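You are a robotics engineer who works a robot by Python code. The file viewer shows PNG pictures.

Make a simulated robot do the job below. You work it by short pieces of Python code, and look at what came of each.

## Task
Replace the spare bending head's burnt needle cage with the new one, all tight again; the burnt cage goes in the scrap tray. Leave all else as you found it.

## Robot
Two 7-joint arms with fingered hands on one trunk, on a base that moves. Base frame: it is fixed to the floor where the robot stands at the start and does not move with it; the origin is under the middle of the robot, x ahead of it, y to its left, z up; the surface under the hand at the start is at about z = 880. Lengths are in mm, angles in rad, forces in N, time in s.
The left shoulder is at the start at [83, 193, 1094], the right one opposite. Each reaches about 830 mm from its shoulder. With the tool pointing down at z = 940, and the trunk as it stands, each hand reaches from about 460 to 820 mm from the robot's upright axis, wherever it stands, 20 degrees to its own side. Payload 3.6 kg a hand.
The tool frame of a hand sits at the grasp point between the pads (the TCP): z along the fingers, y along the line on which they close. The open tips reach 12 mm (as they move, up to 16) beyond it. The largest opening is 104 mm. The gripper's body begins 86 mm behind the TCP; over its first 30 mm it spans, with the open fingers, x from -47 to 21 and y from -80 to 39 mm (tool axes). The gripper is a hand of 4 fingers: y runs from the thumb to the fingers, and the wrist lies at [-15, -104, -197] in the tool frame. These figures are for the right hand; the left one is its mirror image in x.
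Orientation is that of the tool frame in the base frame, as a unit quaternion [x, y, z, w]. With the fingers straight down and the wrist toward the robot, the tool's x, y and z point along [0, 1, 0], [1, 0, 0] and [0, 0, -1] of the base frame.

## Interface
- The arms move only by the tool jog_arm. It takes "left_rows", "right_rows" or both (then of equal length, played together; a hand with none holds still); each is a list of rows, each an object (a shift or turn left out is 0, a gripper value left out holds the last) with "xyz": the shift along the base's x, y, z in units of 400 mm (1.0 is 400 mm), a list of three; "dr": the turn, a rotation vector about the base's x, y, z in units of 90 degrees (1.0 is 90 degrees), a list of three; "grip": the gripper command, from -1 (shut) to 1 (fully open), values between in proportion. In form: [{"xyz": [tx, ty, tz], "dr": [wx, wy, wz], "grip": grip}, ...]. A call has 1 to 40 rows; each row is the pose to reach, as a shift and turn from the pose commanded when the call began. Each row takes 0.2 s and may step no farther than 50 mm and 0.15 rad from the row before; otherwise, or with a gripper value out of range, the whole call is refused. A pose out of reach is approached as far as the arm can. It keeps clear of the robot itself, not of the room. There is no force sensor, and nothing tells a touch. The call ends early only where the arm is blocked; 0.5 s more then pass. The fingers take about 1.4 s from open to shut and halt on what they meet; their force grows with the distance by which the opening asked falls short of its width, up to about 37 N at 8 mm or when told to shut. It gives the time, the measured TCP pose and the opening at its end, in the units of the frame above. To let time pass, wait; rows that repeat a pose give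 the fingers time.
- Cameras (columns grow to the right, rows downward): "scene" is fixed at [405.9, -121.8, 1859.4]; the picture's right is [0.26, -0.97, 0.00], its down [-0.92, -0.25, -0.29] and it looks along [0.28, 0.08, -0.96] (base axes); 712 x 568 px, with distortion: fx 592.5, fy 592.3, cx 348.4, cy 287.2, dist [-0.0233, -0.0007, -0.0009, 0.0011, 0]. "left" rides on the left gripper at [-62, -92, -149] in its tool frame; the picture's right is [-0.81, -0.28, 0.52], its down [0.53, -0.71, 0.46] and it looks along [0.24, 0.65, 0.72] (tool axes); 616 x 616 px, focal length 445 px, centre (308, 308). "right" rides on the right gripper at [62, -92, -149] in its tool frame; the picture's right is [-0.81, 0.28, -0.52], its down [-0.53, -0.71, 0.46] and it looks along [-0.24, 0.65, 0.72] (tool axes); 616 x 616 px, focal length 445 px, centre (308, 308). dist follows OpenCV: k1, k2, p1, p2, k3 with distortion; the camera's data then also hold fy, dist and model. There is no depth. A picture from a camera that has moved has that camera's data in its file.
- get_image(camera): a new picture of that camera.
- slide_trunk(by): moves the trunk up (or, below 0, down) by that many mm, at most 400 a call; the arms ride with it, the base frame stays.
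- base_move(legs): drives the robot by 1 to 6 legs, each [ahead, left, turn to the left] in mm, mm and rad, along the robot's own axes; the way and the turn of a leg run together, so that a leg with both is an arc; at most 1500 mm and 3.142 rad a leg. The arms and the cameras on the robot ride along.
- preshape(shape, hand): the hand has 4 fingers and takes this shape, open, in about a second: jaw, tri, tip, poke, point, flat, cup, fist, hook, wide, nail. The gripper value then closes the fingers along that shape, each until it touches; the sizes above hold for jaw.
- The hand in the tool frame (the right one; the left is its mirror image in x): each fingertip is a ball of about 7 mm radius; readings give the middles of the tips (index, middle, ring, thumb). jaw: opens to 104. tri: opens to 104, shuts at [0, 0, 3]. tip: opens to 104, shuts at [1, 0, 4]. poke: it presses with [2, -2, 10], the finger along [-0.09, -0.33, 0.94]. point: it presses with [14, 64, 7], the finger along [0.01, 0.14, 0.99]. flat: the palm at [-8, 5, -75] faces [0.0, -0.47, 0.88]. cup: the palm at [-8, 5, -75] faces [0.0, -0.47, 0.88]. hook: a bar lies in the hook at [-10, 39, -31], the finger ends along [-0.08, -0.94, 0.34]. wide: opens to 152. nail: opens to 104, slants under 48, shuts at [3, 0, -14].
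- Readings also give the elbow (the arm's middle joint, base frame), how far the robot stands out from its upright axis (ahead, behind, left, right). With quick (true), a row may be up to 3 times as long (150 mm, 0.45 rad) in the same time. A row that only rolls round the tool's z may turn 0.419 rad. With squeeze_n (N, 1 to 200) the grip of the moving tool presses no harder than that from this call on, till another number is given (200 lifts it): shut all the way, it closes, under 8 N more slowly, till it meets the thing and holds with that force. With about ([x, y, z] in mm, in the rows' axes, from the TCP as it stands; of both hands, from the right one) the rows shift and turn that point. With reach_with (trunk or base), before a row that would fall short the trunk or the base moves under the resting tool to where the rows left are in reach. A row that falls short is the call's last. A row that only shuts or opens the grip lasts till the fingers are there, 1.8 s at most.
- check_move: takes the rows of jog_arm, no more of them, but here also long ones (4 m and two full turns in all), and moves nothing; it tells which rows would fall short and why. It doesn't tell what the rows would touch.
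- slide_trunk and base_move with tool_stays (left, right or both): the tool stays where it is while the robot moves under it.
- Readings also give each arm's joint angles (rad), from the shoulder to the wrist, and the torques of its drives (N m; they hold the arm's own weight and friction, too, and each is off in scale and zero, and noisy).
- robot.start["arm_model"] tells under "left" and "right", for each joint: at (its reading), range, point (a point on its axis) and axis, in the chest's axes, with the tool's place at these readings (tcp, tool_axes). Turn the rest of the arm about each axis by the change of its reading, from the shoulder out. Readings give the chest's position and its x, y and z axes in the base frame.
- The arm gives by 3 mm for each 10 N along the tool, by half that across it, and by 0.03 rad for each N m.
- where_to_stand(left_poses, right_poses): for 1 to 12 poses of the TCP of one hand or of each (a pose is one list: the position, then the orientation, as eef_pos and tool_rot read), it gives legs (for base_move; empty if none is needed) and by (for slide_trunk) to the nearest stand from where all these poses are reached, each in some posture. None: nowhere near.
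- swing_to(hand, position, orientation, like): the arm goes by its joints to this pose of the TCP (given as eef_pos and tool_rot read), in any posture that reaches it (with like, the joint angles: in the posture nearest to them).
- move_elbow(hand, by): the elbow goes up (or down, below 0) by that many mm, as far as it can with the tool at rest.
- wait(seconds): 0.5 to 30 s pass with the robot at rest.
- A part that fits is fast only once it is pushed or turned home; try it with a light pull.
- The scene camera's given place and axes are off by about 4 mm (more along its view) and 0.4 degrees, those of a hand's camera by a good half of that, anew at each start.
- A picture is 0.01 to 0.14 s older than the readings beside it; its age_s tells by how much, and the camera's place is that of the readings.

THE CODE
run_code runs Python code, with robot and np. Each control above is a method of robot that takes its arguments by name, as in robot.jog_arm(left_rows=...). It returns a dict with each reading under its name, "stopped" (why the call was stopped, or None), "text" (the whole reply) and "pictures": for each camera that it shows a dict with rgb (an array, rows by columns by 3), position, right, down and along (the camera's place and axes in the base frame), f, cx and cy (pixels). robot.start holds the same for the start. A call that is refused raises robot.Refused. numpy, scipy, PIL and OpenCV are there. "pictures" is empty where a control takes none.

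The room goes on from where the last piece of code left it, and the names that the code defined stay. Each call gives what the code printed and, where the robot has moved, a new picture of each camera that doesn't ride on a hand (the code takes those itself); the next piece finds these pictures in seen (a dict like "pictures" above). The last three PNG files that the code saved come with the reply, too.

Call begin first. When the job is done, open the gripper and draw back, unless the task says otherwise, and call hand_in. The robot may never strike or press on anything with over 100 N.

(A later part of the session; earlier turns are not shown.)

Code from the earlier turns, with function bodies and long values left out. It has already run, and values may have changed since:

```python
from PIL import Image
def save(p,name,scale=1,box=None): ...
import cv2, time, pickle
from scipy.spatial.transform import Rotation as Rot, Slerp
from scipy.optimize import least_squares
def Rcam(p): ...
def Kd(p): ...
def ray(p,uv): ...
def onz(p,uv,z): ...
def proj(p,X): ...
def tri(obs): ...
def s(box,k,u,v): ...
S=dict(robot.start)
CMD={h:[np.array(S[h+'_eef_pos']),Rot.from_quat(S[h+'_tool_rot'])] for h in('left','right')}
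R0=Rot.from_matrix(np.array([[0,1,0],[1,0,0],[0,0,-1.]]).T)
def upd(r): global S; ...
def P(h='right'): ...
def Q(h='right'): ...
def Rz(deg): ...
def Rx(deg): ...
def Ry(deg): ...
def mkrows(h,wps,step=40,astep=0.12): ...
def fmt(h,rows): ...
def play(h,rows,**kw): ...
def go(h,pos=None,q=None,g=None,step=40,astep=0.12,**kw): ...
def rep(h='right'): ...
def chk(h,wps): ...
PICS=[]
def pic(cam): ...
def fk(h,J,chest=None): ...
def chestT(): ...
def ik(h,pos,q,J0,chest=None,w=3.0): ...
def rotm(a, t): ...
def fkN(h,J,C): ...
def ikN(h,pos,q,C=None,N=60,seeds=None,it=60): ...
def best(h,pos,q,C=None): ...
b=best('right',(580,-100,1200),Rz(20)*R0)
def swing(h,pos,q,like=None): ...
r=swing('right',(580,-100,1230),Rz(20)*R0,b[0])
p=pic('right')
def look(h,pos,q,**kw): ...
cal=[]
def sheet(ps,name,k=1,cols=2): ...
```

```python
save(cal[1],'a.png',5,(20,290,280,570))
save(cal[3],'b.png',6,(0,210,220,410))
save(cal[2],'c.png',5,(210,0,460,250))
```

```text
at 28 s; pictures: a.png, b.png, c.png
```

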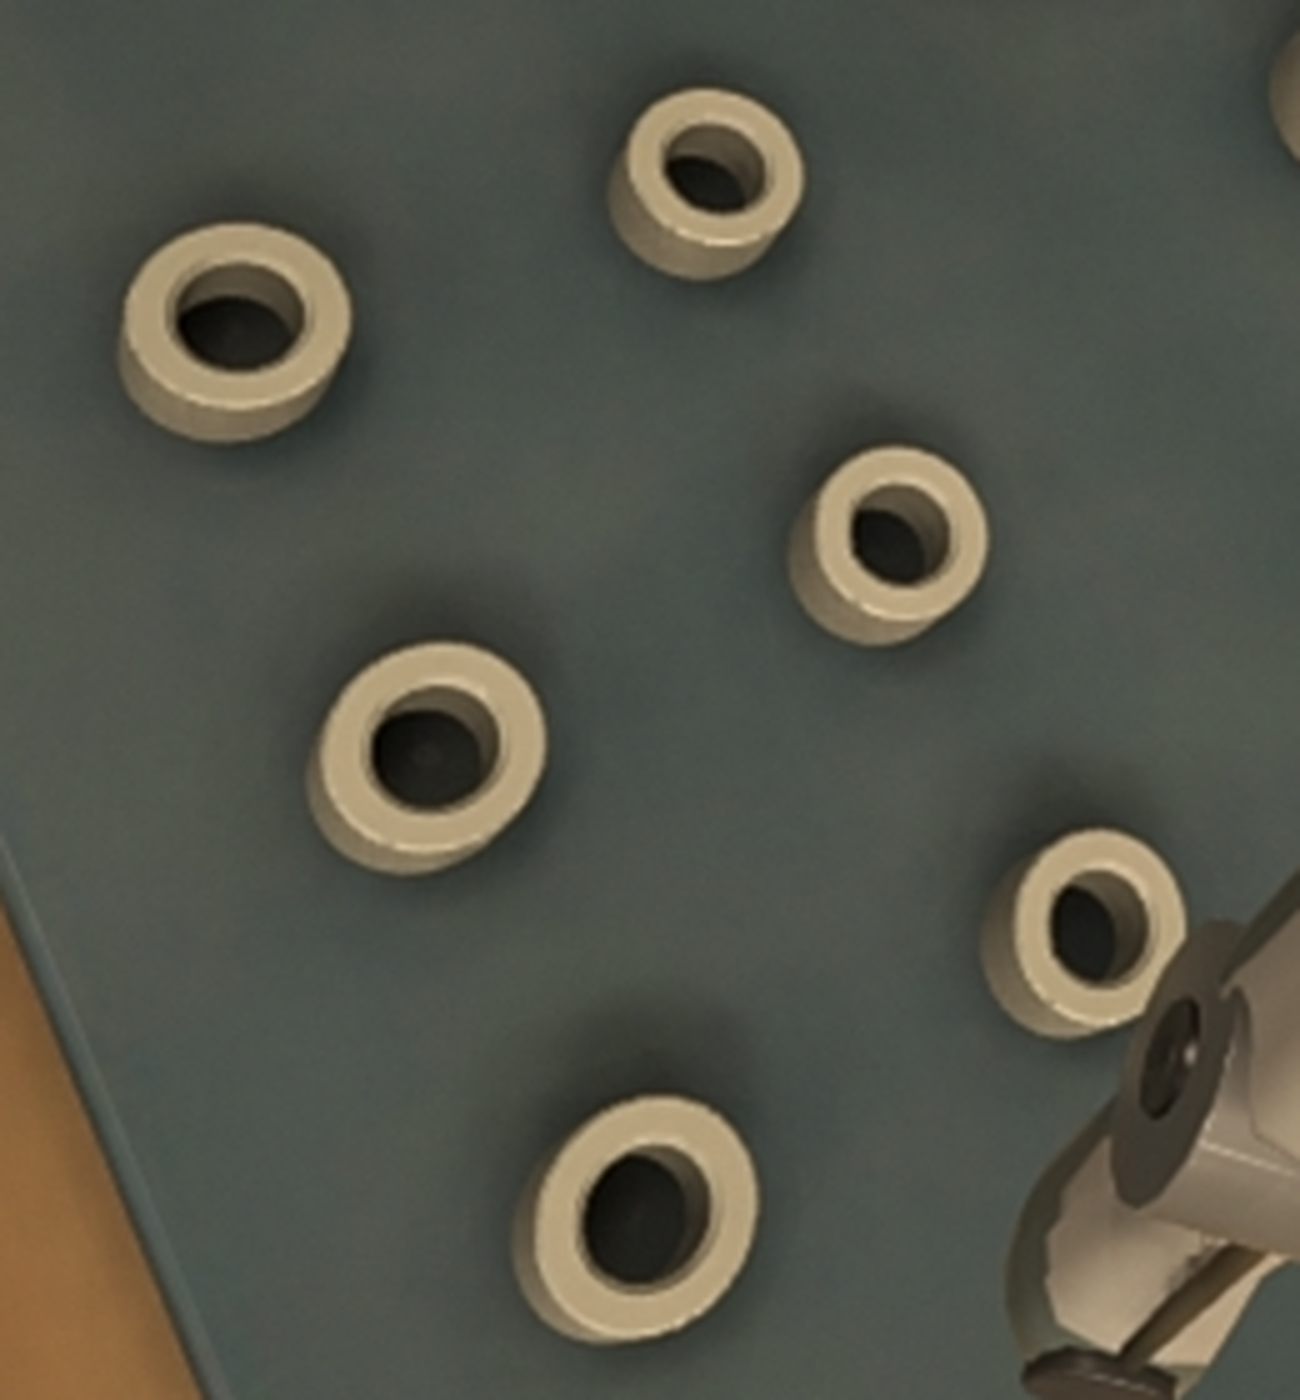

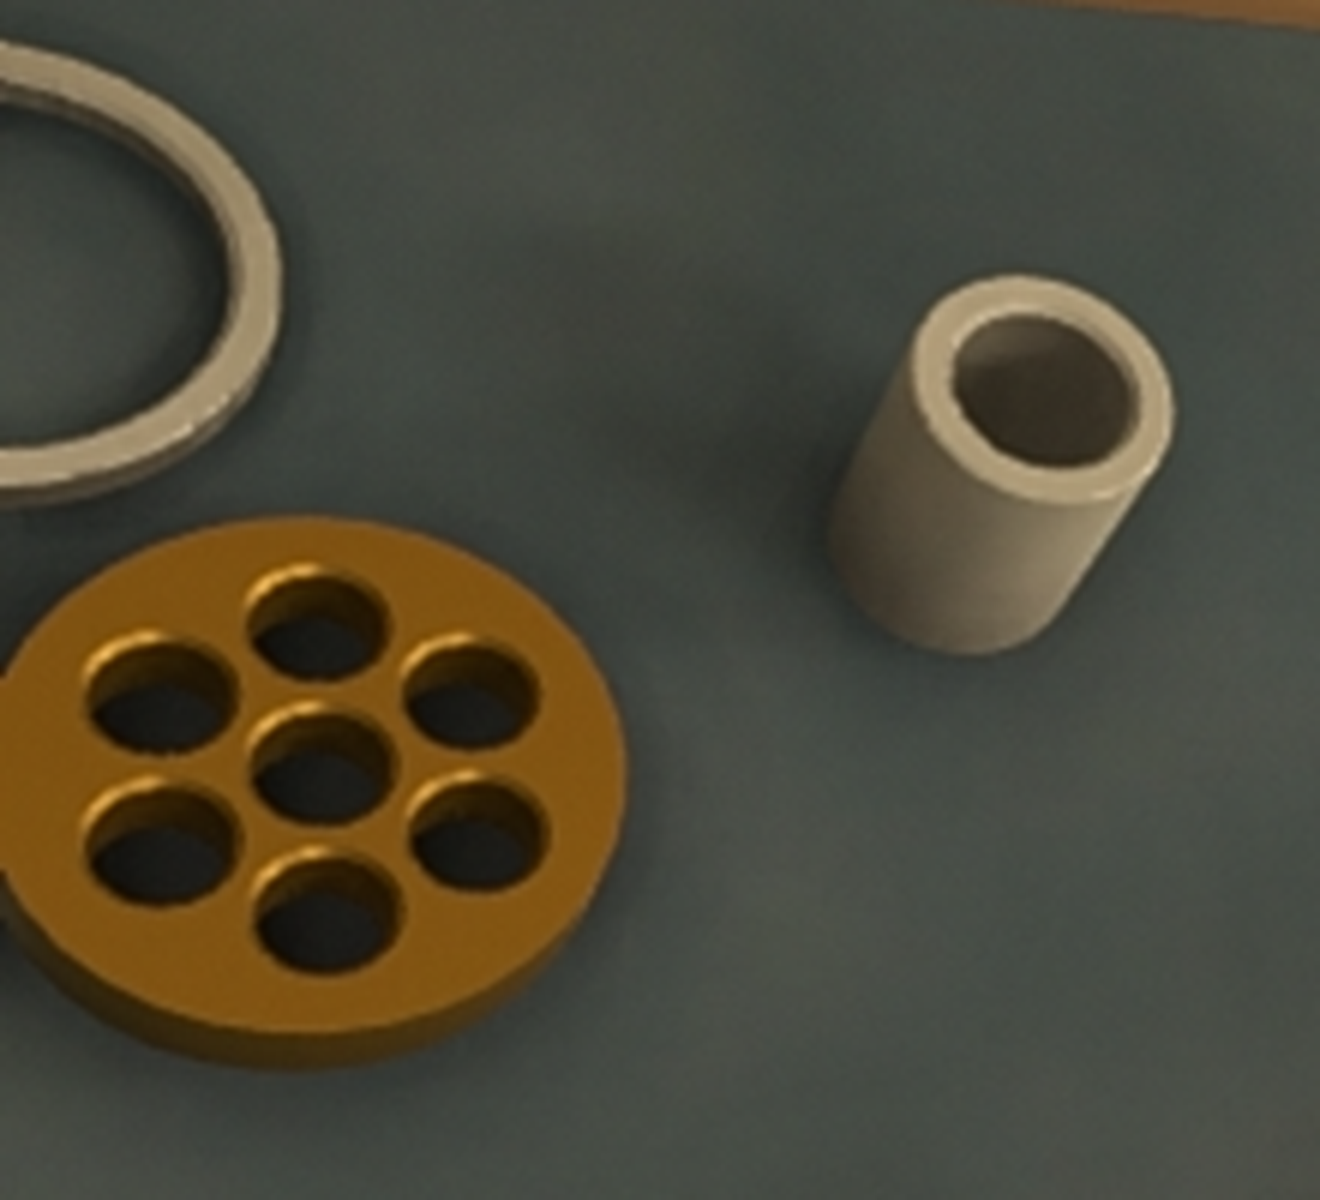

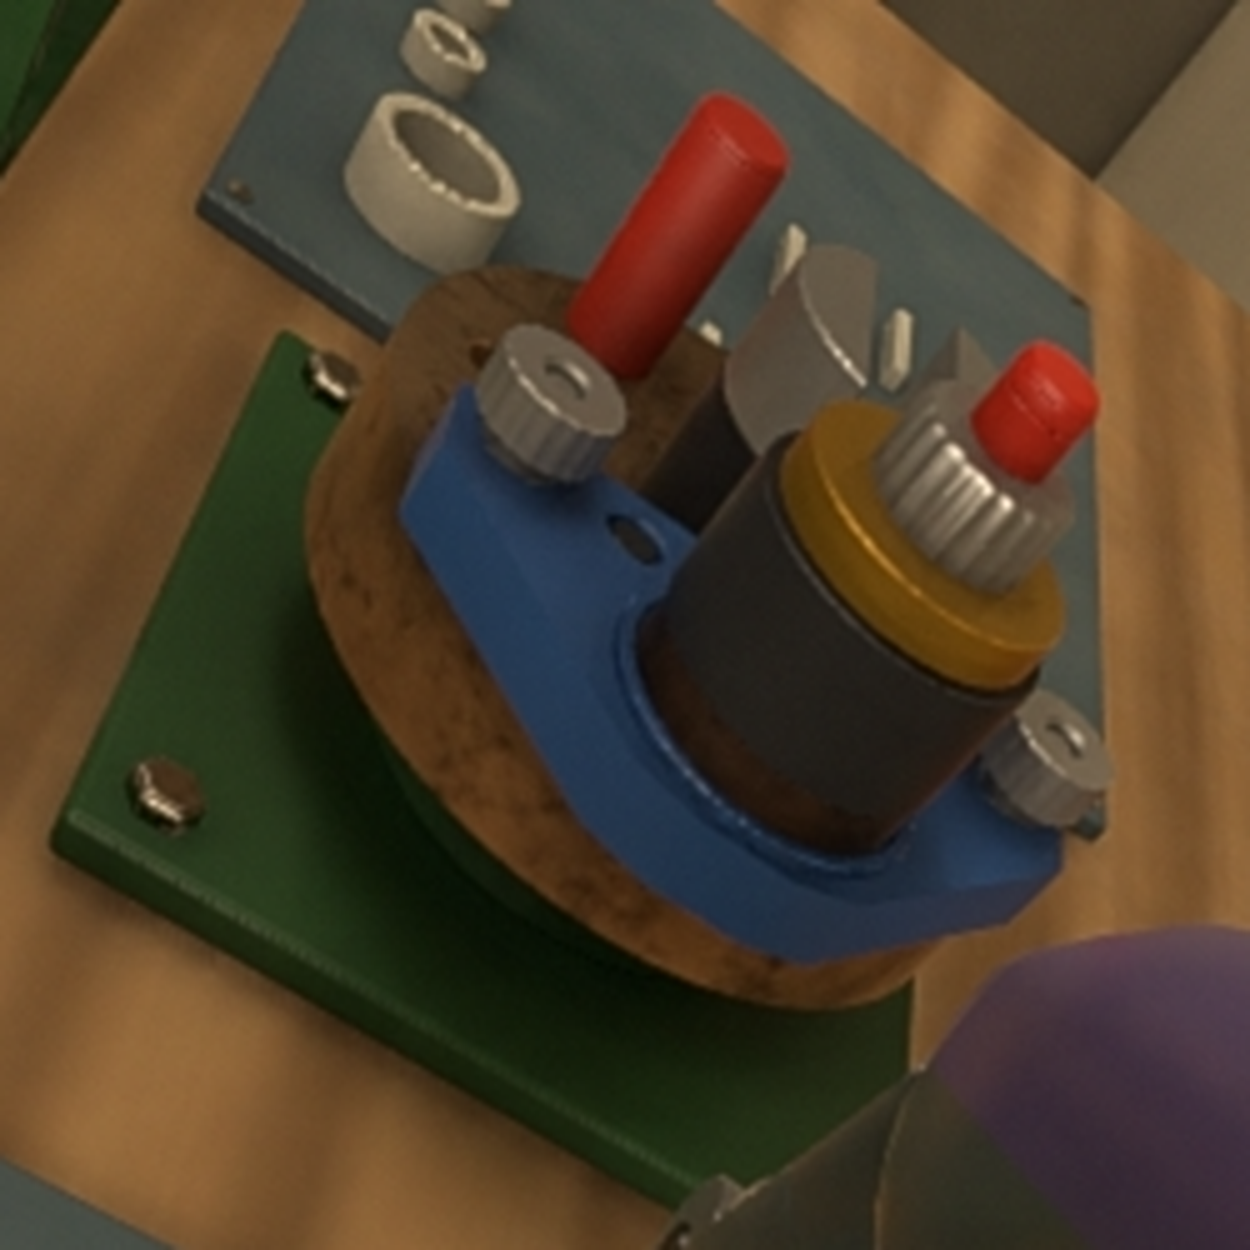

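```python
from scipy.ndimage import map_coordinates, gaussian_filter
def gray(p,ch=None):
    a=p['rgb'].astype(float)
    return a.mean(2) if ch is None else a@np.array(ch,float)
def edgepts(p,c,r,pol,w=2.0,n=72,ch=None,arc=None,minG=3):
    g=gaussian_filter(gray(p,ch),0.5)
    th=np.linspace(0,2*np.pi,n,endpoint=False) if arc is None else np.radians(np.linspace(arc[0],arc[1],n))
    rs=np.arange(r-w,r+w+1e-6,0.1)
    X=np.stack([c[0]+np.outer(np.cos(th),rs),c[1]+np.outer(np.sin(th),rs),np.full((n,len(rs)),c[2])],-1)
    uv=proj(p,X.reshape(-1,3)).reshape(n,len(rs),2)
    v=map_coordinates(g,[uv[...,1],uv[...,0]],order=3,mode='nearest')
    d=np.gradient(v,axis=1)*10
    d=np.abs(d) if pol==0 else d*pol
    i=d.argmax(1); k=np.arange(n)
    u=uv[k,i]
    ok=(i>0)&(i<len(rs)-1)&(d[k,i]>minG)&(u.min(1)>2)&(u[:,0]<g.shape[1]-3)&(u[:,1]<g.shape[0]-3)
    return u[ok]
def fitc(p,c,r,pol,w=2.0,fixr=False,it=3,**kw):
    c=np.array(c,float)
    for k in range(it):
        u=edgepts(p,c,r,pol,w if k==0 else min(w,1.3),**kw)
        if len(u)<8: return None
        X=onz(p,u,c[2])
        s_=least_squares(lambda a:np.hypot(X[:,0]-a[0],X[:,1]-a[1])-(r if fixr else a[2]),[c[0],c[1],r],loss='cauchy',f_scale=0.2)
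        c[:2]=s_.x[:2]
        if not fixr: r=s_.x[2]
    return c,r,np.mean(np.abs(s_.fun)<0.3)*len(u)/kw.get('n',72)
# rough clicks (from the 1.1x sheet)
cl={0:{'c0':(166,386),'c1':(245,425),'c2':(315,460),'c3':(118,475),'c4':(209,513),'tall':(269,263)},
    1:{'c0':(855-677,356),'c1':(896-677,437),'c2':(940-677,522),'c3':(751-677,388),'c4':(794-677,484),'c5':(841-677,586)},
    2:{'c0':(255,1120-677),'c1':(230,1212-677),'c3':(160,1083-677),'c4':(120,1180-677),'c5':(68,1305-677),'c2':(198,1330-677)},
    3:{'c0':(855-677,1169-677),'c1':(941-677,1151-677),'c3':(875-677,1283-677),'tall':(868-677,975-677)}}
PT={}
for nme in ['c0','c1','c2','c3','c4','c5','tall']:
    o=[(cal[i],np.array(cl[i][nme])/1.1) for i in cl if nme in cl[i]]
    X,res=tri(o); PT[nme]=X; print(nme,X,res)
```

```text
c0 [ 611.05 -139.84  897.9 ] [array([0.8, 2.3]), array([1.1, 0. ]), array([4.8, 0.6]), array([-1.6,  4.9])]
c1 [ 614.57 -194.87  898.01] [array([0.2, 2. ]), array([ 0.9, -0.4]), array([5. , 1.1]), array([-0.7,  3.8])]
c2 [ 617.12 -248.96  898.59] [array([0.1, 2.4]), array([-0.9,  0.3]), array([ 4.4, -0.7])]
c3 [ 551.13 -143.98  898.7 ] [array([0.6, 2.6]), array([0.7, 0.4]), array([5.6, 1. ]), array([-0.8,  5. ])]
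c4 [ 554.4  -198.73  897.35] [array([-0.1,  4.1]), array([-0.4,  0. ]), array([ 5.1, -0.5])]
c5 [ 555.77 -254.05  905.87] [array([-0.4,  2.4]), array([ 2.4, -2. ])]
tall [ 727.59 -153.45  923.88] [array([ 2.2, -0.7]), array([-1.9,  1.9])]
at 28 s; pictures: none, as the robot has not moved
```

```python
for pos,q in [((560,-230,990),Rz(-20)*R0),((620,-250,980),Rz(30)*R0),((610,-150,990),Rz(60)*R0),((660,-170,990),Rz(100)*R0),((650,-150,1000),Rz(20)*R0),((560,-170,1080),Ry(15)*Rz(20)*R0),((590,-150,1000),Ry(-15)*Rz(10)*R0)]:
    cal.append(look('right',pos,q))
sheet(cal[4:],'a.png',0.7,3)
```

```text
right pos [ 560.  -230.   990.9] err [0.  0.  0.9] rot err(deg) [ 0.    0.   -0.04] w 103.8 J [ 1.55  1.4  -1.38  2.    0.87 -1.11  1.12] t 29.7
right pos [ 621.3 -249.3  980.3] err [1.3 0.7 0.3] rot err(deg) [ 0.4  -0.23 -0.16] w 103.8 J [ 1.58  1.24 -1.36  1.4   1.78 -0.85 -0.5 ] t 32.3
right pos [ 612.5 -149.2  989.3] err [ 2.5  0.8 -0.7] rot err(deg) [ 0.19 -0.17 -0.13] w 103.8 J [ 1.61  1.09 -1.34  1.42  1.93 -1.05 -0.88] t 34.2
right pos [ 655.4 -168.3  990.4] err [-4.6  1.7  0.4] rot err(deg) [-0.09 -0.24 -3.23] w 103.8 J [ 1.76  0.48 -1.26  0.22  1.91 -1.74 -1.94] t 36.6
right pos [ 647.2 -148.2  999. ] err [-2.8  1.8 -1. ] rot err(deg) [-0.04 -0.25 -3.49] w 103.8 J [ 1.72  1.12 -1.48  1.65  1.29 -0.87  0.31] t 40.3
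right pos [ 555.1 -168.7 1080.7] err [-4.9  1.3  0.7] rot err(deg) [-0.66 -0.1  -3.26] w 103.8 J [ 1.9   1.25 -1.41  1.78  1.57 -1.31  0.26] t 42.2
right pos [ 584.6 -149.5 1002.2] err [-5.4  0.5  2.2] rot err(deg) [ 0.85  0.1  -3.35] w 103.8 J [ 1.57  1.39 -1.5   2.12  0.61 -0.76  1.02] t 44.4
at 44 s; pictures: scene, a.png
```

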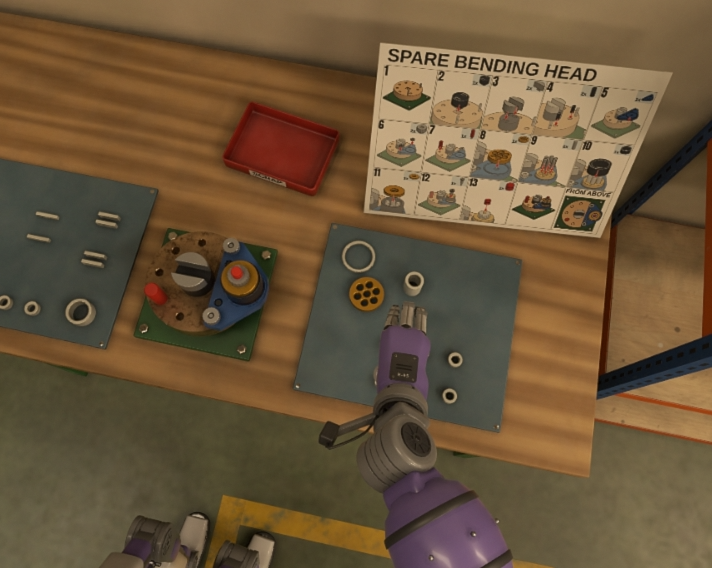

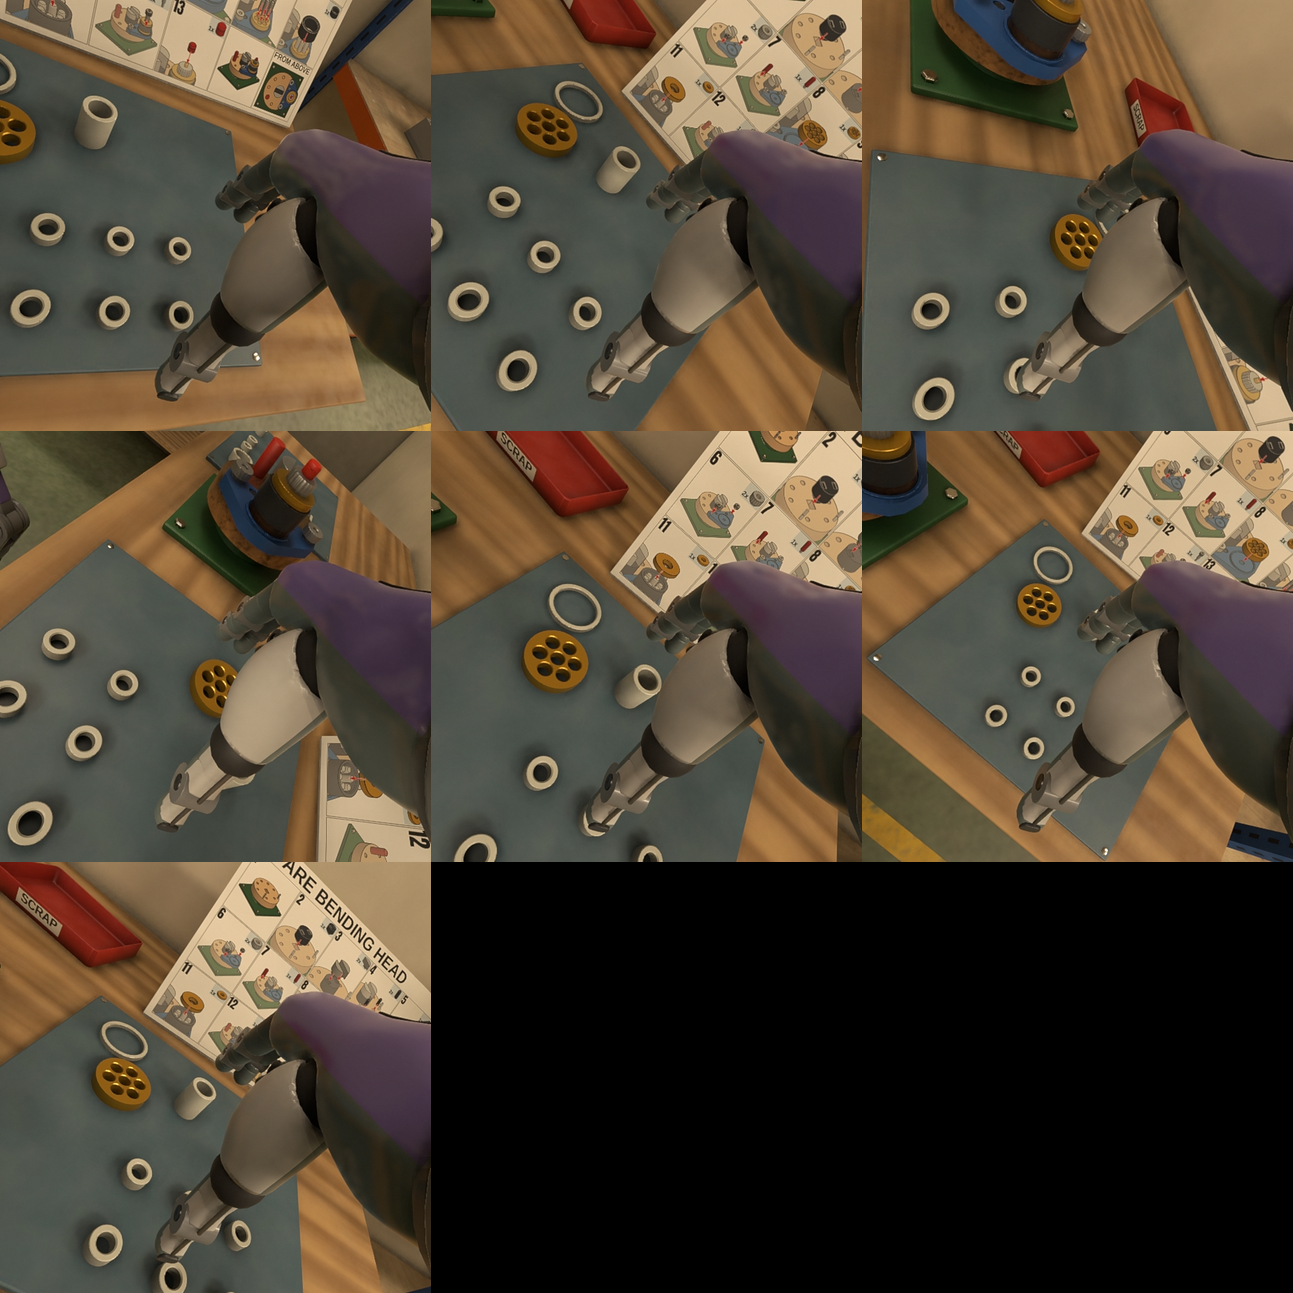

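```python
STD=('t:','left_','right_','trunk travel','robot x','stands out','chest ')
def upd(r):
    global S
    if 'right_eef_pos' in r or 'left_eef_pos' in r: S={**S,**{k:v for k,v in r.items() if k!='pictures'}}
    ex=[x for x in r['text'].split('\n') if not x.startswith(STD)]
    if ex: print('NOTE:',' | '.join(ex))
    if r.get('stopped'): print('STOPPED:',r['stopped'])
    return r
def sync(h='right'): CMD[h]=[P(h),Q(h)]
sync()
def annulus(p,X,ro=11,ri=6):
    # coarse search: bright annulus, dark middle
    g=gray(p); bestv=None
    th=np.linspace(0,2*np.pi,24,endpoint=False); u=np.c_[np.cos(th),np.sin(th),0*th]
    a=proj(p,X+u*(ro+ri)/2); b=proj(p,X+u*ri*0.7)
    sc=[]
    for du in range(-9,10):
        for dv in range(-9,10):
            va=map_coordinates(g,[a[:,1]+dv,a[:,0]+du],order=1); vb=map_coordinates(g,[b[:,1]+dv,b[:,0]+du],order=1)
            sc.append((va.mean()-vb.mean()-va.std(),du,dv))
    v,du,dv=max(sc)
    return v,onz(p,proj(p,X)+[du,dv],X[2])
OBS=[]
for p in cal:
    out=[]
    for nme,X in PT.items():
        if nme=='c5': X=np.array([557.5,-253,898])
        uv=proj(p,X)
        if uv.min()<25 or uv.max()>590: continue
        ro,ri=(11,6) if nme!='tall' else (14,9.5)
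        v,X1=annulus(p,X,ro,ri)
        if v<50: continue
        a=fitc(p,X1,ro,-1,1.8); b_=fitc(p,X1,ri,1,1.8)
        if a is None or b_ is None: continue
        out.append('%s v%d ro%.2f q%.2f ri%.2f q%.2f d%s'%(nme,v,a[1],a[2],b_[1],b_[2],a[0][:2]-b_[0][:2]))
        if a[2]>0.75: OBS.append((p['id'],nme,proj(p,a[0])))
    print(p['id'],'\n   '+'\n   '.join(out))
```

```text
4 
   c0 v120 ro11.54 q0.96 ri6.78 q0.83 d[0.36 0.01]
   c1 v126 ro11.52 q0.97 ri6.75 q0.88 d[ 0.34 -0.19]
   c2 v123 ro11.46 q0.97 ri6.65 q0.78 d[ 0.3  -0.27]
   c3 v127 ro11.49 q0.97 ri6.70 q0.79 d[ 0.13 -0.07]
   c4 v132 ro11.50 q0.99 ri7.08 q0.74 d[0.22 0.31]
   tall v88 ro15.48 q0.89 ri10.42 q0.79 d[ 0.49 -0.12]
5 
   c0 v106 ro11.54 q0.97 ri6.73 q0.96 d[0.27 0.23]
   c1 v117 ro11.49 q0.97 ri6.76 q0.94 d[0.3  0.14]
   c2 v117 ro11.46 q0.83 ri6.73 q0.86 d[ 0.32 -0.04]
   c3 v106 ro11.48 q1.00 ri6.74 q0.99 d[0.12 0.23]
   c4 v125 ro11.51 q0.99 ri6.72 q0.83 d[0.06 0.02]
   c5 v127 ro11.48 q0.96 ri6.66 q0.78 d[ 0.07 -0.08]
6 
   c0 v106 ro11.57 q0.99 ri6.77 q1.00 d[0.26 0.26]
   c1 v121 ro11.52 q0.99 ri6.79 q0.94 d[0.22 0.19]
   c3 v108 ro11.52 q1.00 ri6.79 q0.92 d[0.05 0.33]
   c4 v130 ro11.56 q0.99 ri6.74 q0.82 d[-0.04  0.06]
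   c5 v130 ro11.58 q0.96 ri6.70 q0.79 d[-0.2  -0.21]
7 
   c0 v114 ro11.47 q1.00 ri7.16 q0.69 d[0.19 0.33]
   c1 v123 ro11.41 q0.99 ri7.22 q0.69 d[0.08 0.43]
   c3 v118 ro11.43 q1.00 ri6.62 q0.86 d[-0.14 -0.28]
   tall v88 ro15.38 q0.92 ri10.53 q0.83 d[ 0.4  -0.33]
8 
   c0 v104 ro11.52 q0.99 ri6.80 q0.90 d[0.28 0.07]
   c1 v118 ro11.48 q0.96 ri6.76 q0.81 d[ 0.3  -0.16]
   c2 v118 ro11.47 q0.99 ri6.75 q0.72 d[ 0.35 -0.2 ]
   c3 v118 ro11.44 q0.90 ri6.68 q0.82 d[ 0.02 -0.07]
   c4 v122 ro11.49 q0.94 ri6.72 q0.75 d[ 0.1  -0.18]
   c5 v124 ro11.40 q0.94 ri7.22 q0.78 d[0.14 0.33]
   tall v88 ro15.43 q0.88 ri10.42 q0.85 d[ 0.61 -0.24]
9 
   c0 v101 ro11.60 q0.96 ri6.76 q1.00 d[0.26 0.26]
   c1 v109 ro11.56 q0.99 ri6.83 q0.86 d[0.34 0.1 ]
   c2 v116 ro11.53 q0.97 ri6.75 q0.88 d[ 0.29 -0.08]
   c4 v126 ro11.58 q0.97 ri6.74 q0.92 d[0.02 0.01]
   c5 v128 ro11.52 q0.94 ri6.70 q0.89 d[-0.02 -0.13]
   tall v70 ro15.53 q0.88 ri10.50 q0.96 d[0.64 0.25]
10 
   c0 v114 ro11.51 q1.00 ri6.75 q0.96 d[0.29 0.11]
   c3 v129 ro11.43 q0.97 ri6.68 q0.83 d[0.01 0.01]
   c4 v135 ro11.50 q0.89 ri6.69 q0.83 d[-0.06 -0.1 ]
11 
   c0 v112 ro11.54 q0.99 ri6.78 q0.92 d[0.02 0.31]
   c1 v131 ro11.49 q1.00 ri6.95 q0.79 d[0.14 0.37]
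   c2 v132 ro11.48 q1.00 ri6.67 q0.86 d[-0.17 -0.18]
   c3 v120 ro11.45 q1.00 ri6.81 q0.83 d[-0.11  0.34]
12 
   c0 v123 ro11.55 q0.96 ri6.73 q0.76 d[ 0.09 -0.14]
   tall v89 ro15.48 q0.90 ri10.56 q0.79 d[ 0.46 -0.11]
13 
   c0 v124 ro11.55 q0.99 ri6.78 q1.00 d[0.22 0.04]
   c1 v129 ro11.56 q0.96 ri6.73 q0.82 d[0.26 0.05]
   c3 v129 ro11.48 q0.93 ri6.82 q0.69 d[0.22 0.14]
   c4 v134 ro11.53 q0.93 ri6.81 q0.75 d[0.18 0.  ]
14 
   c0 v117 ro11.49 q0.96 ri6.68 q0.85 d[ 0.44 -0.21]
   c2 v116 ro11.39 q0.89 ri6.53 q0.76 d[ 0.34 -0.71]
   c3 v121 ro11.42 q0.94 ri6.70 q0.86 d[ 0.24 -0.18]
   tall v85 ro15.45 q0.90 ri10.23 q0.75 d[ 0.74 -0.43]
at 44 s; pictures: none, as the robot has not moved
```

```python
HE={'right':np.zeros(6),'left':np.zeros(6),'scene':np.zeros(6)}
def corr(p,he=None,dp=None):
    # he: translation(3, camera axes), rotation(3 rad, camera axes); dp: pose error about the TCP (world)
    he=HE[p['cam']] if he is None else he
    R=Rcam(p); o=np.array(p['position'])+R@he[:3]; R=R@Rot.from_rotvec(he[3:]).as_matrix()
    if dp is not None:
        D=Rot.from_rotvec(dp[3:]).as_matrix(); t=p.get('tcp',o); o=t+D@(o-t)+dp[:3]; R=D@R
    q=dict(p); q['position']=o; q['right'],q['down'],q['along']=R.T; q['corr']=True
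    return q
def BA(OBS,PT,cams=('right',),sp=0.3,sr=0.001,fixed=()):
    names=[n for n in sorted({o[1] for o in OBS}) if n not in fixed]; ids=sorted({o[0] for o in OBS})
    x0=np.r_[np.concatenate([HE[c] for c in cams]),np.concatenate([PT[n] for n in names]) if names else [],np.zeros(6*len(ids))]
    nc=6*len(cams);npt=3*len(names)
    def un(x):
        he={**HE,**{c:x[6*i:6*i+6] for i,c in enumerate(cams)}}
        pt={**PT,**{n:x[nc+3*i:nc+3*i+3] for i,n in enumerate(names)}}
        return he,pt,x[nc+npt:].reshape(-1,6)
    def f(x):
        he,pt,dp=un(x); r=[]
        for k,i in enumerate(ids):
            p=corr(PICS[i],he[PICS[i]['cam']],dp[k]); o=[o for o in OBS if o[0]==i]
            r.append((proj(p,np.array([pt[a[1]] for a in o]))-np.array([a[2] for a in o])).ravel()/0.2)
        r.append((dp/np.r_[[sp]*3,[sr]*3]).ravel())
        for c in cams: r.append(he[c]/np.r_[[3]*3,[0.006]*3])
        return np.concatenate(r)
    s_=least_squares(f,x0,x_scale='jac',loss='soft_l1')
    he,pt,dp=un(s_.x); cov=np.linalg.inv(s_.jac.T@s_.jac)
    print('rms px',0.2*np.sqrt(np.mean(s_.fun[:2*len(OBS)]**2)))
    for i,c in enumerate(cams): print(c,he[c][:3],np.degrees(he[c][3:]),'sd',np.sqrt(np.diag(cov))[6*i:6*i+3])
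    print('dp',np.c_[ids,dp[:,:3],np.degrees(dp[:,3:])])
    for i,n in enumerate(names): print(n,pt[n],'sd',np.sqrt(np.diag(cov))[nc+3*i:nc+3*i+3])
    return he,pt,dp
he,pt,dp=BA(OBS,PT)
```

```text
rms px 0.0724843417771989
right [-0.15  2.49  0.57] [-0.1   0.06 -0.09] sd [1.24 1.2  1.61]
dp [[ 4.    0.25 -0.89  0.1  -0.03 -0.02 -0.02]
 [ 5.   -0.17 -0.28  0.45  0.    0.01 -0.05]
 [ 6.    0.34  0.14 -0.41  0.   -0.02  0.01]
 [ 7.    0.3  -0.83 -0.05 -0.03 -0.01  0.02]
 [ 8.    0.21  0.13  0.36  0.02 -0.03 -0.02]
 [ 9.   -0.49  0.12 -0.58 -0.01  0.03  0.03]
 [10.    0.17  0.32  0.28  0.02 -0.01 -0.02]
 [11.    0.21 -0.13 -0.06 -0.01 -0.01  0.04]
 [12.   -0.22  0.09 -0.78  0.01  0.02 -0.  ]
 [13.   -1.27  0.05 -0.17  0.    0.06  0.01]
 [14.   -0.44  0.22  0.58  0.01 -0.03 -0.  ]]
c0 [ 611.   -142.31  896.72] sd [0.24 0.25 2.2 ]
c1 [ 614.55 -197.33  896.8 ] sd [0.26 0.26 2.22]
c2 [ 618.07 -252.38  896.78] sd [0.34 0.35 2.26]
c3 [ 551.   -146.21  896.78] sd [0.27 0.26 2.19]
c4 [ 554.53 -201.22  896.84] sd [0.29 0.27 2.23]
c5 [ 558.04 -256.32  896.85] sd [0.36 0.36 2.29]
tall [ 722.58 -155.22  924.52] sd [0.49 0.43 2.23]
at 44 s; pictures: none, as the robot has not moved
```

```python
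HE.update(he); PT.update(pt)
go('right',(590,-100,1100),Rz(20)*R0)
st=[]
for pos,q in [((590,40,1095),Rz(0)*R0),((620,20,1090),Rz(45)*R0),((660,20,1085),Rz(85)*R0),((600,70,1095),Rz(-35)*R0)]:
    st.append(look('right',pos,q))
sheet(st,'a.png',1.1)
```

```text
NOTE: right joints allow a turn about the tool's z of: [2.793, -2.967]
NOTE: right joints allow a turn about the tool's z of: [2.443, -3.665]
right pos [ 590.1   40.  1091.5] err [ 0.1  0.  -3.5] rot err(deg) [ 0.08 -0.08  0.32] w 103.8 J [ 1.94  0.77 -1.48  2.03  1.02 -1.46  1.26] t 47.4
NOTE: right joints allow a turn about the tool's z of: [3.316, -1.745]
right pos [ 621.4   19.5 1087.1] err [ 1.4 -0.5 -2.9] rot err(deg) [-0.04 -0.11 -0.18] w 103.8 J [ 1.9   0.87 -1.44  1.75  1.52 -1.05  0.1 ] t 49.7
NOTE: right joints allow a turn about the tool's z of: [3.491, -0.524]
right pos [ 661.8   20.5 1082.4] err [ 1.8  0.5 -2.6] rot err(deg) [-0.12 -0.11  0.07] w 103.8 J [ 1.84  0.59 -1.32  1.1   1.96 -1.38 -1.  ] t 51.9
NOTE: right joints allow a turn about the tool's z of: [1.745, -4.014]
right pos [ 601.5   71.3 1091.6] err [ 1.5  1.3 -3.4] rot err(deg) [ 0.   -0.26  0.18] w 103.8 J [ 2.05  0.46 -1.6   1.83  1.08 -1.8   1.9 ] t 56.4
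at 56 s; pictures: scene, a.png
```

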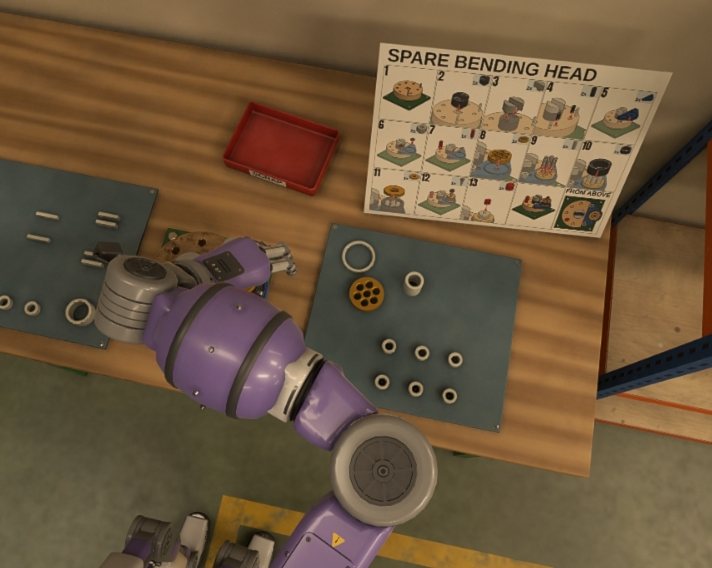

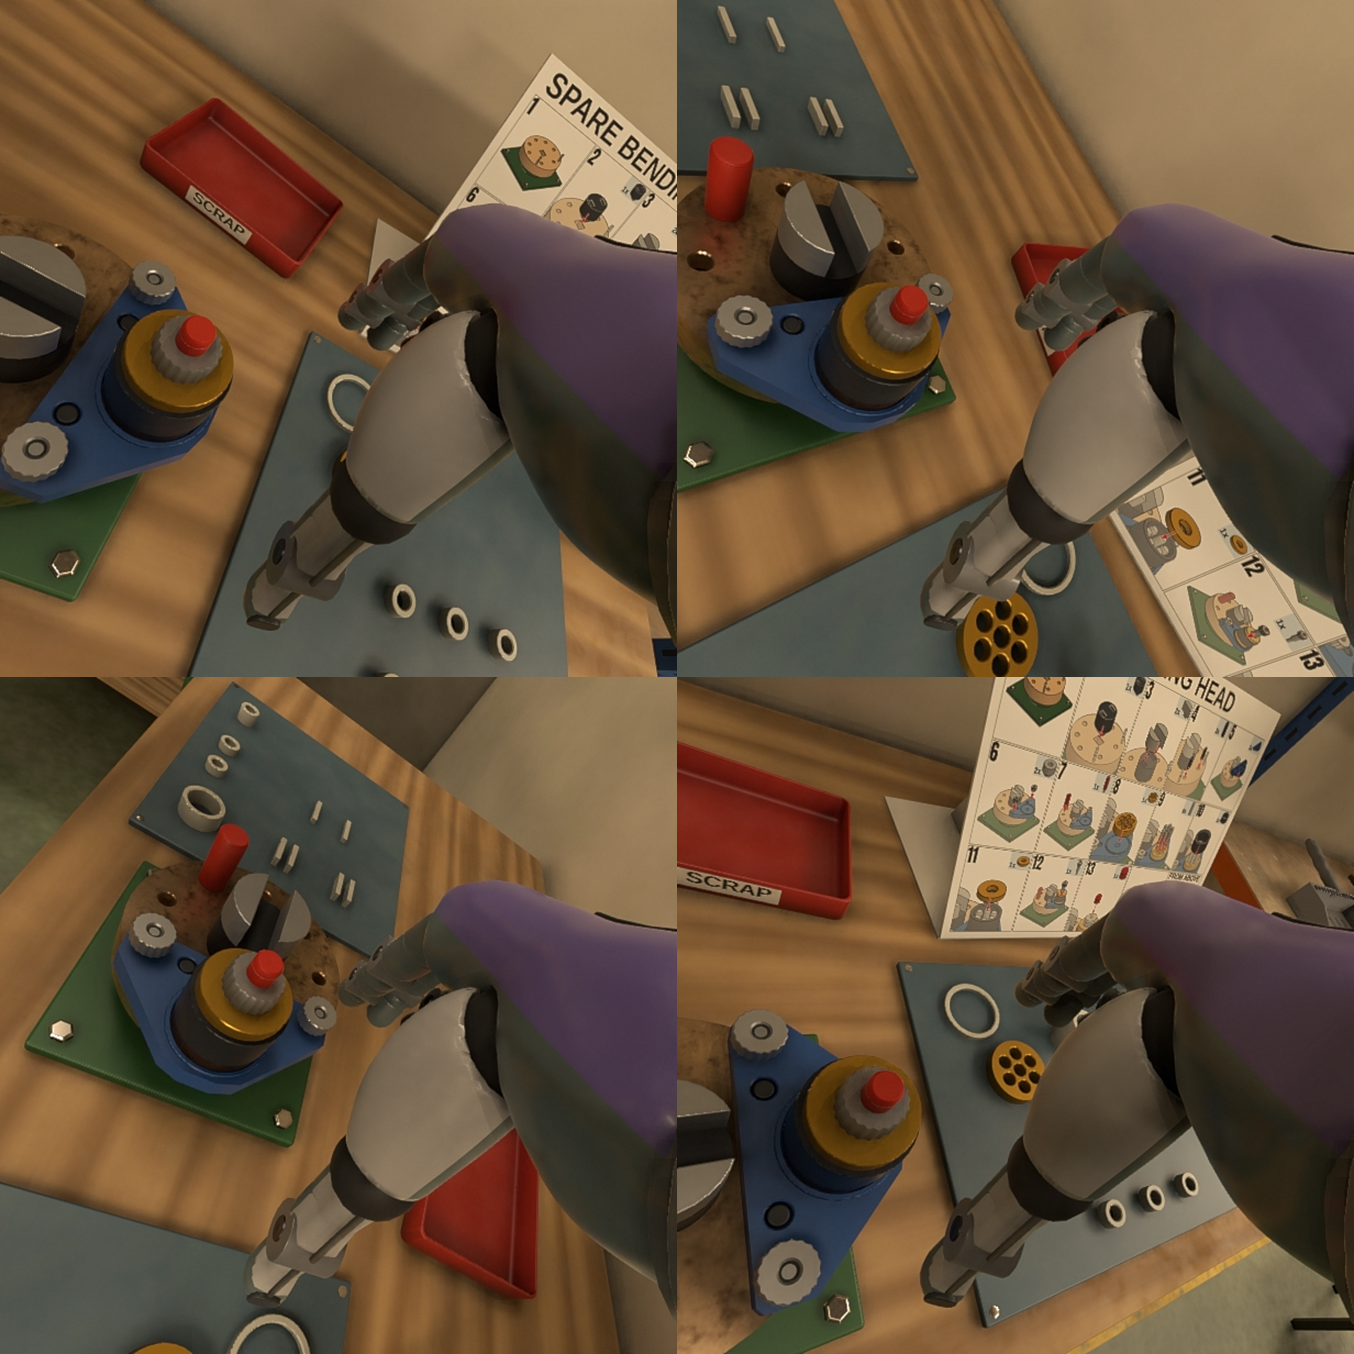

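```python
sc=[corr(p) for p in st]
def ck(i,u,v): return (sc[i],np.array([u-677*(i%2),v-677*(i//2)])/1.1-0.05)
for nme,o in {'cap':[ck(0,199,331),ck(1,909,300),ck(2,267,964),ck(3,885,1087)],
 'nutA':[ck(0,36,449),ck(1,745,317),ck(2,154,931),ck(3,789,1272)],
 'nutB':[ck(0,154,279),ck(1,935,290),ck(2,319,1013),ck(3,761,1031)],
 'dowA':[ck(0,67,413),ck(1,792,325),ck(2,187,966),ck(3,779,1214)],
 'boltA':[ck(0,65,563),ck(1,698,453),ck(2,61,1029),ck(3,838,1308)],
 'boltB':[ck(1,937,384),ck(2,284,1118)]}.items():
    X,res=tri(o);PT[nme]=X;print(nme,X,res)
def crop(p,X,half=60,k=5):
    uv=proj(p,X);u,v=int(uv[0]),int(uv[1]);box=(u-half,v-half,u+half,v+half)
    return Image.fromarray(p['rgb']).crop(box).resize((2*half*k,2*half*k),Image.BICUBIC),box
def circ(c,r,n=90):
    th=np.linspace(0,2*np.pi,n);return np.array(c)+r*np.c_[np.cos(th),np.sin(th),0*th]
def view(p,X,half=60,k=5,curves=(),dots=True):
    im,box=crop(p,X,half,k);a=np.array(im)
    cols=[(0,255,0),(0,255,255),(255,0,255),(255,255,0),(255,255,255),(255,80,80)]
    for j,cv_ in enumerate(curves):
        uv=(proj(p,np.array(cv_).reshape(-1,3))-box[:2]+.5)*k-.5
        for q in uv: cv2.circle(a,(int(round(q[0])),int(round(q[1]))),1 if len(uv)>3 else 3,cols[j%6],-1)
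    return a
sheet([view(p,PT['cap']-[0,0,35],80,4) for p in sc],'a.png')
```

```text
cap [ 626.07  100.4  1042.49] [array([0.7, 0.4]), array([ 1.6, -0.7]), array([1.1, 0.5]), array([-0.7,  3.5])]
nutA [565.84 131.44 981.9 ] [array([ 1.6, -0.4]), array([-0.8, -0.2]), array([0.9, 0.4]), array([-0.6,  1.8])]
nutB [682.11 139.01 981.83] [array([ 1.4, -0.2]), array([-0.1, -0.3]), array([0.7, 0.3]), array([-1.,  2.])]
dowA [592.24 132.09 966.1 ] [array([1.9, 0.1]), array([-0.1, -0.4]), array([0.9, 0.4]), array([-1.1,  2.4])]
boltA [542.26  90.69 892.56] [array([ 1.2, -0.3]), array([-0.2,  0.1]), array([1.2, 0.3]), array([-0.4,  2. ])]
boltB [711.13 101.71 892.01] [array([ 0.1, -0.2]), array([-0.2,  0.1])]
at 56 s; pictures: a.png
```

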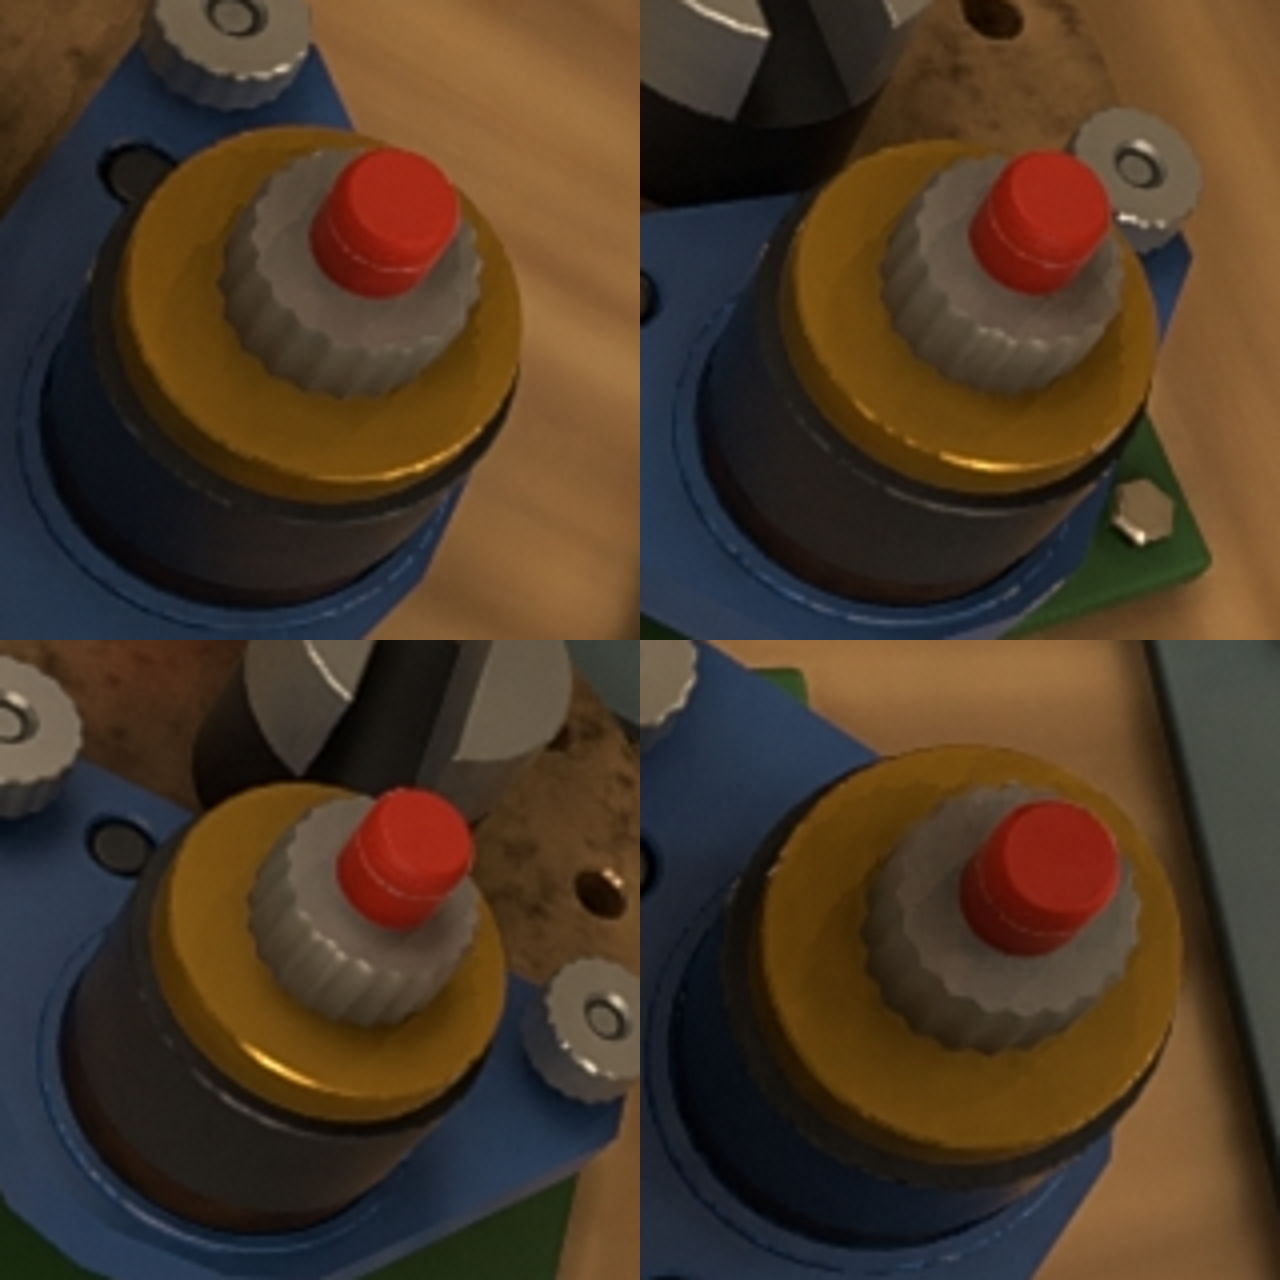

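```python
clicks={'nutA':[(0,36,449),(1,745,317),(2,154,931),(3,789,1272)],'nutB':[(0,154,279),(1,935,290),(2,319,1013),(3,761,1031)],'dowA':[(0,67,413),(1,792,325),(2,187,966),(3,779,1214)]}
ims=[]
for nme,L in clicks.items():
    for i,u,v in L:
        p,uv=ck(i,u,v); X=onz(p,uv,PT[nme][2])
        if nme=='dowA': a=fitc(p,X,6.5,1,1.5,ch=[0,0,1],minG=1)
        else: a=fitc(p,X,4.2,1,1.2,minG=1)
        print(nme,i,a)
        ims.append(view(p,X,30,5,[circ(a[0],a[1],24)]))
sheet(ims,'a.png',1,4)
```

```text
nutA 0 (array([565.18, 131.84, 981.9 ]), np.float64(4.7451069746176255), np.float64(0.6944444444444444))
nutA 1 (array([566.08, 131.08, 981.9 ]), np.float64(4.520457386791056), np.float64(0.6527777777777778))
nutA 2 (array([565.4 , 131.51, 981.9 ]), np.float64(4.46024421653116), np.float64(0.6666666666666666))
nutA 3 (array([566.48, 130.49, 981.9 ]), np.float64(4.994606968432132), np.float64(0.6805555555555556))
nutB 0 (array([681.56, 139.69, 981.83]), np.float64(4.4307029322864), np.float64(0.8472222222222222))
nutB 1 (array([682.32, 138.65, 981.83]), np.float64(4.446126330652535), np.float64(0.8888888888888888))
nutB 2 (array([682.1 , 139.25, 981.83]), np.float64(4.422988253827889), np.float64(0.8888888888888888))
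nutB 3 (array([683.02, 138.33, 981.83]), np.float64(4.597489991894925), np.float64(0.8055555555555557))
dowA 0 (array([591.41, 132.74, 966.1 ]), np.float64(6.3448091740944745), np.float64(0.9722222222222222))
dowA 1 (array([592.28, 131.81, 966.1 ]), np.float64(6.336561951281682), np.float64(0.9861111111111112))
dowA 2 (array([591.38, 132.23, 966.1 ]), np.float64(6.214305576155964), np.float64(0.8611111111111112))
dowA 3 (array([592.55, 131.49, 966.1 ]), np.float64(6.574044003338869), np.float64(0.8055555555555556))
at 56 s; pictures: a.png
```

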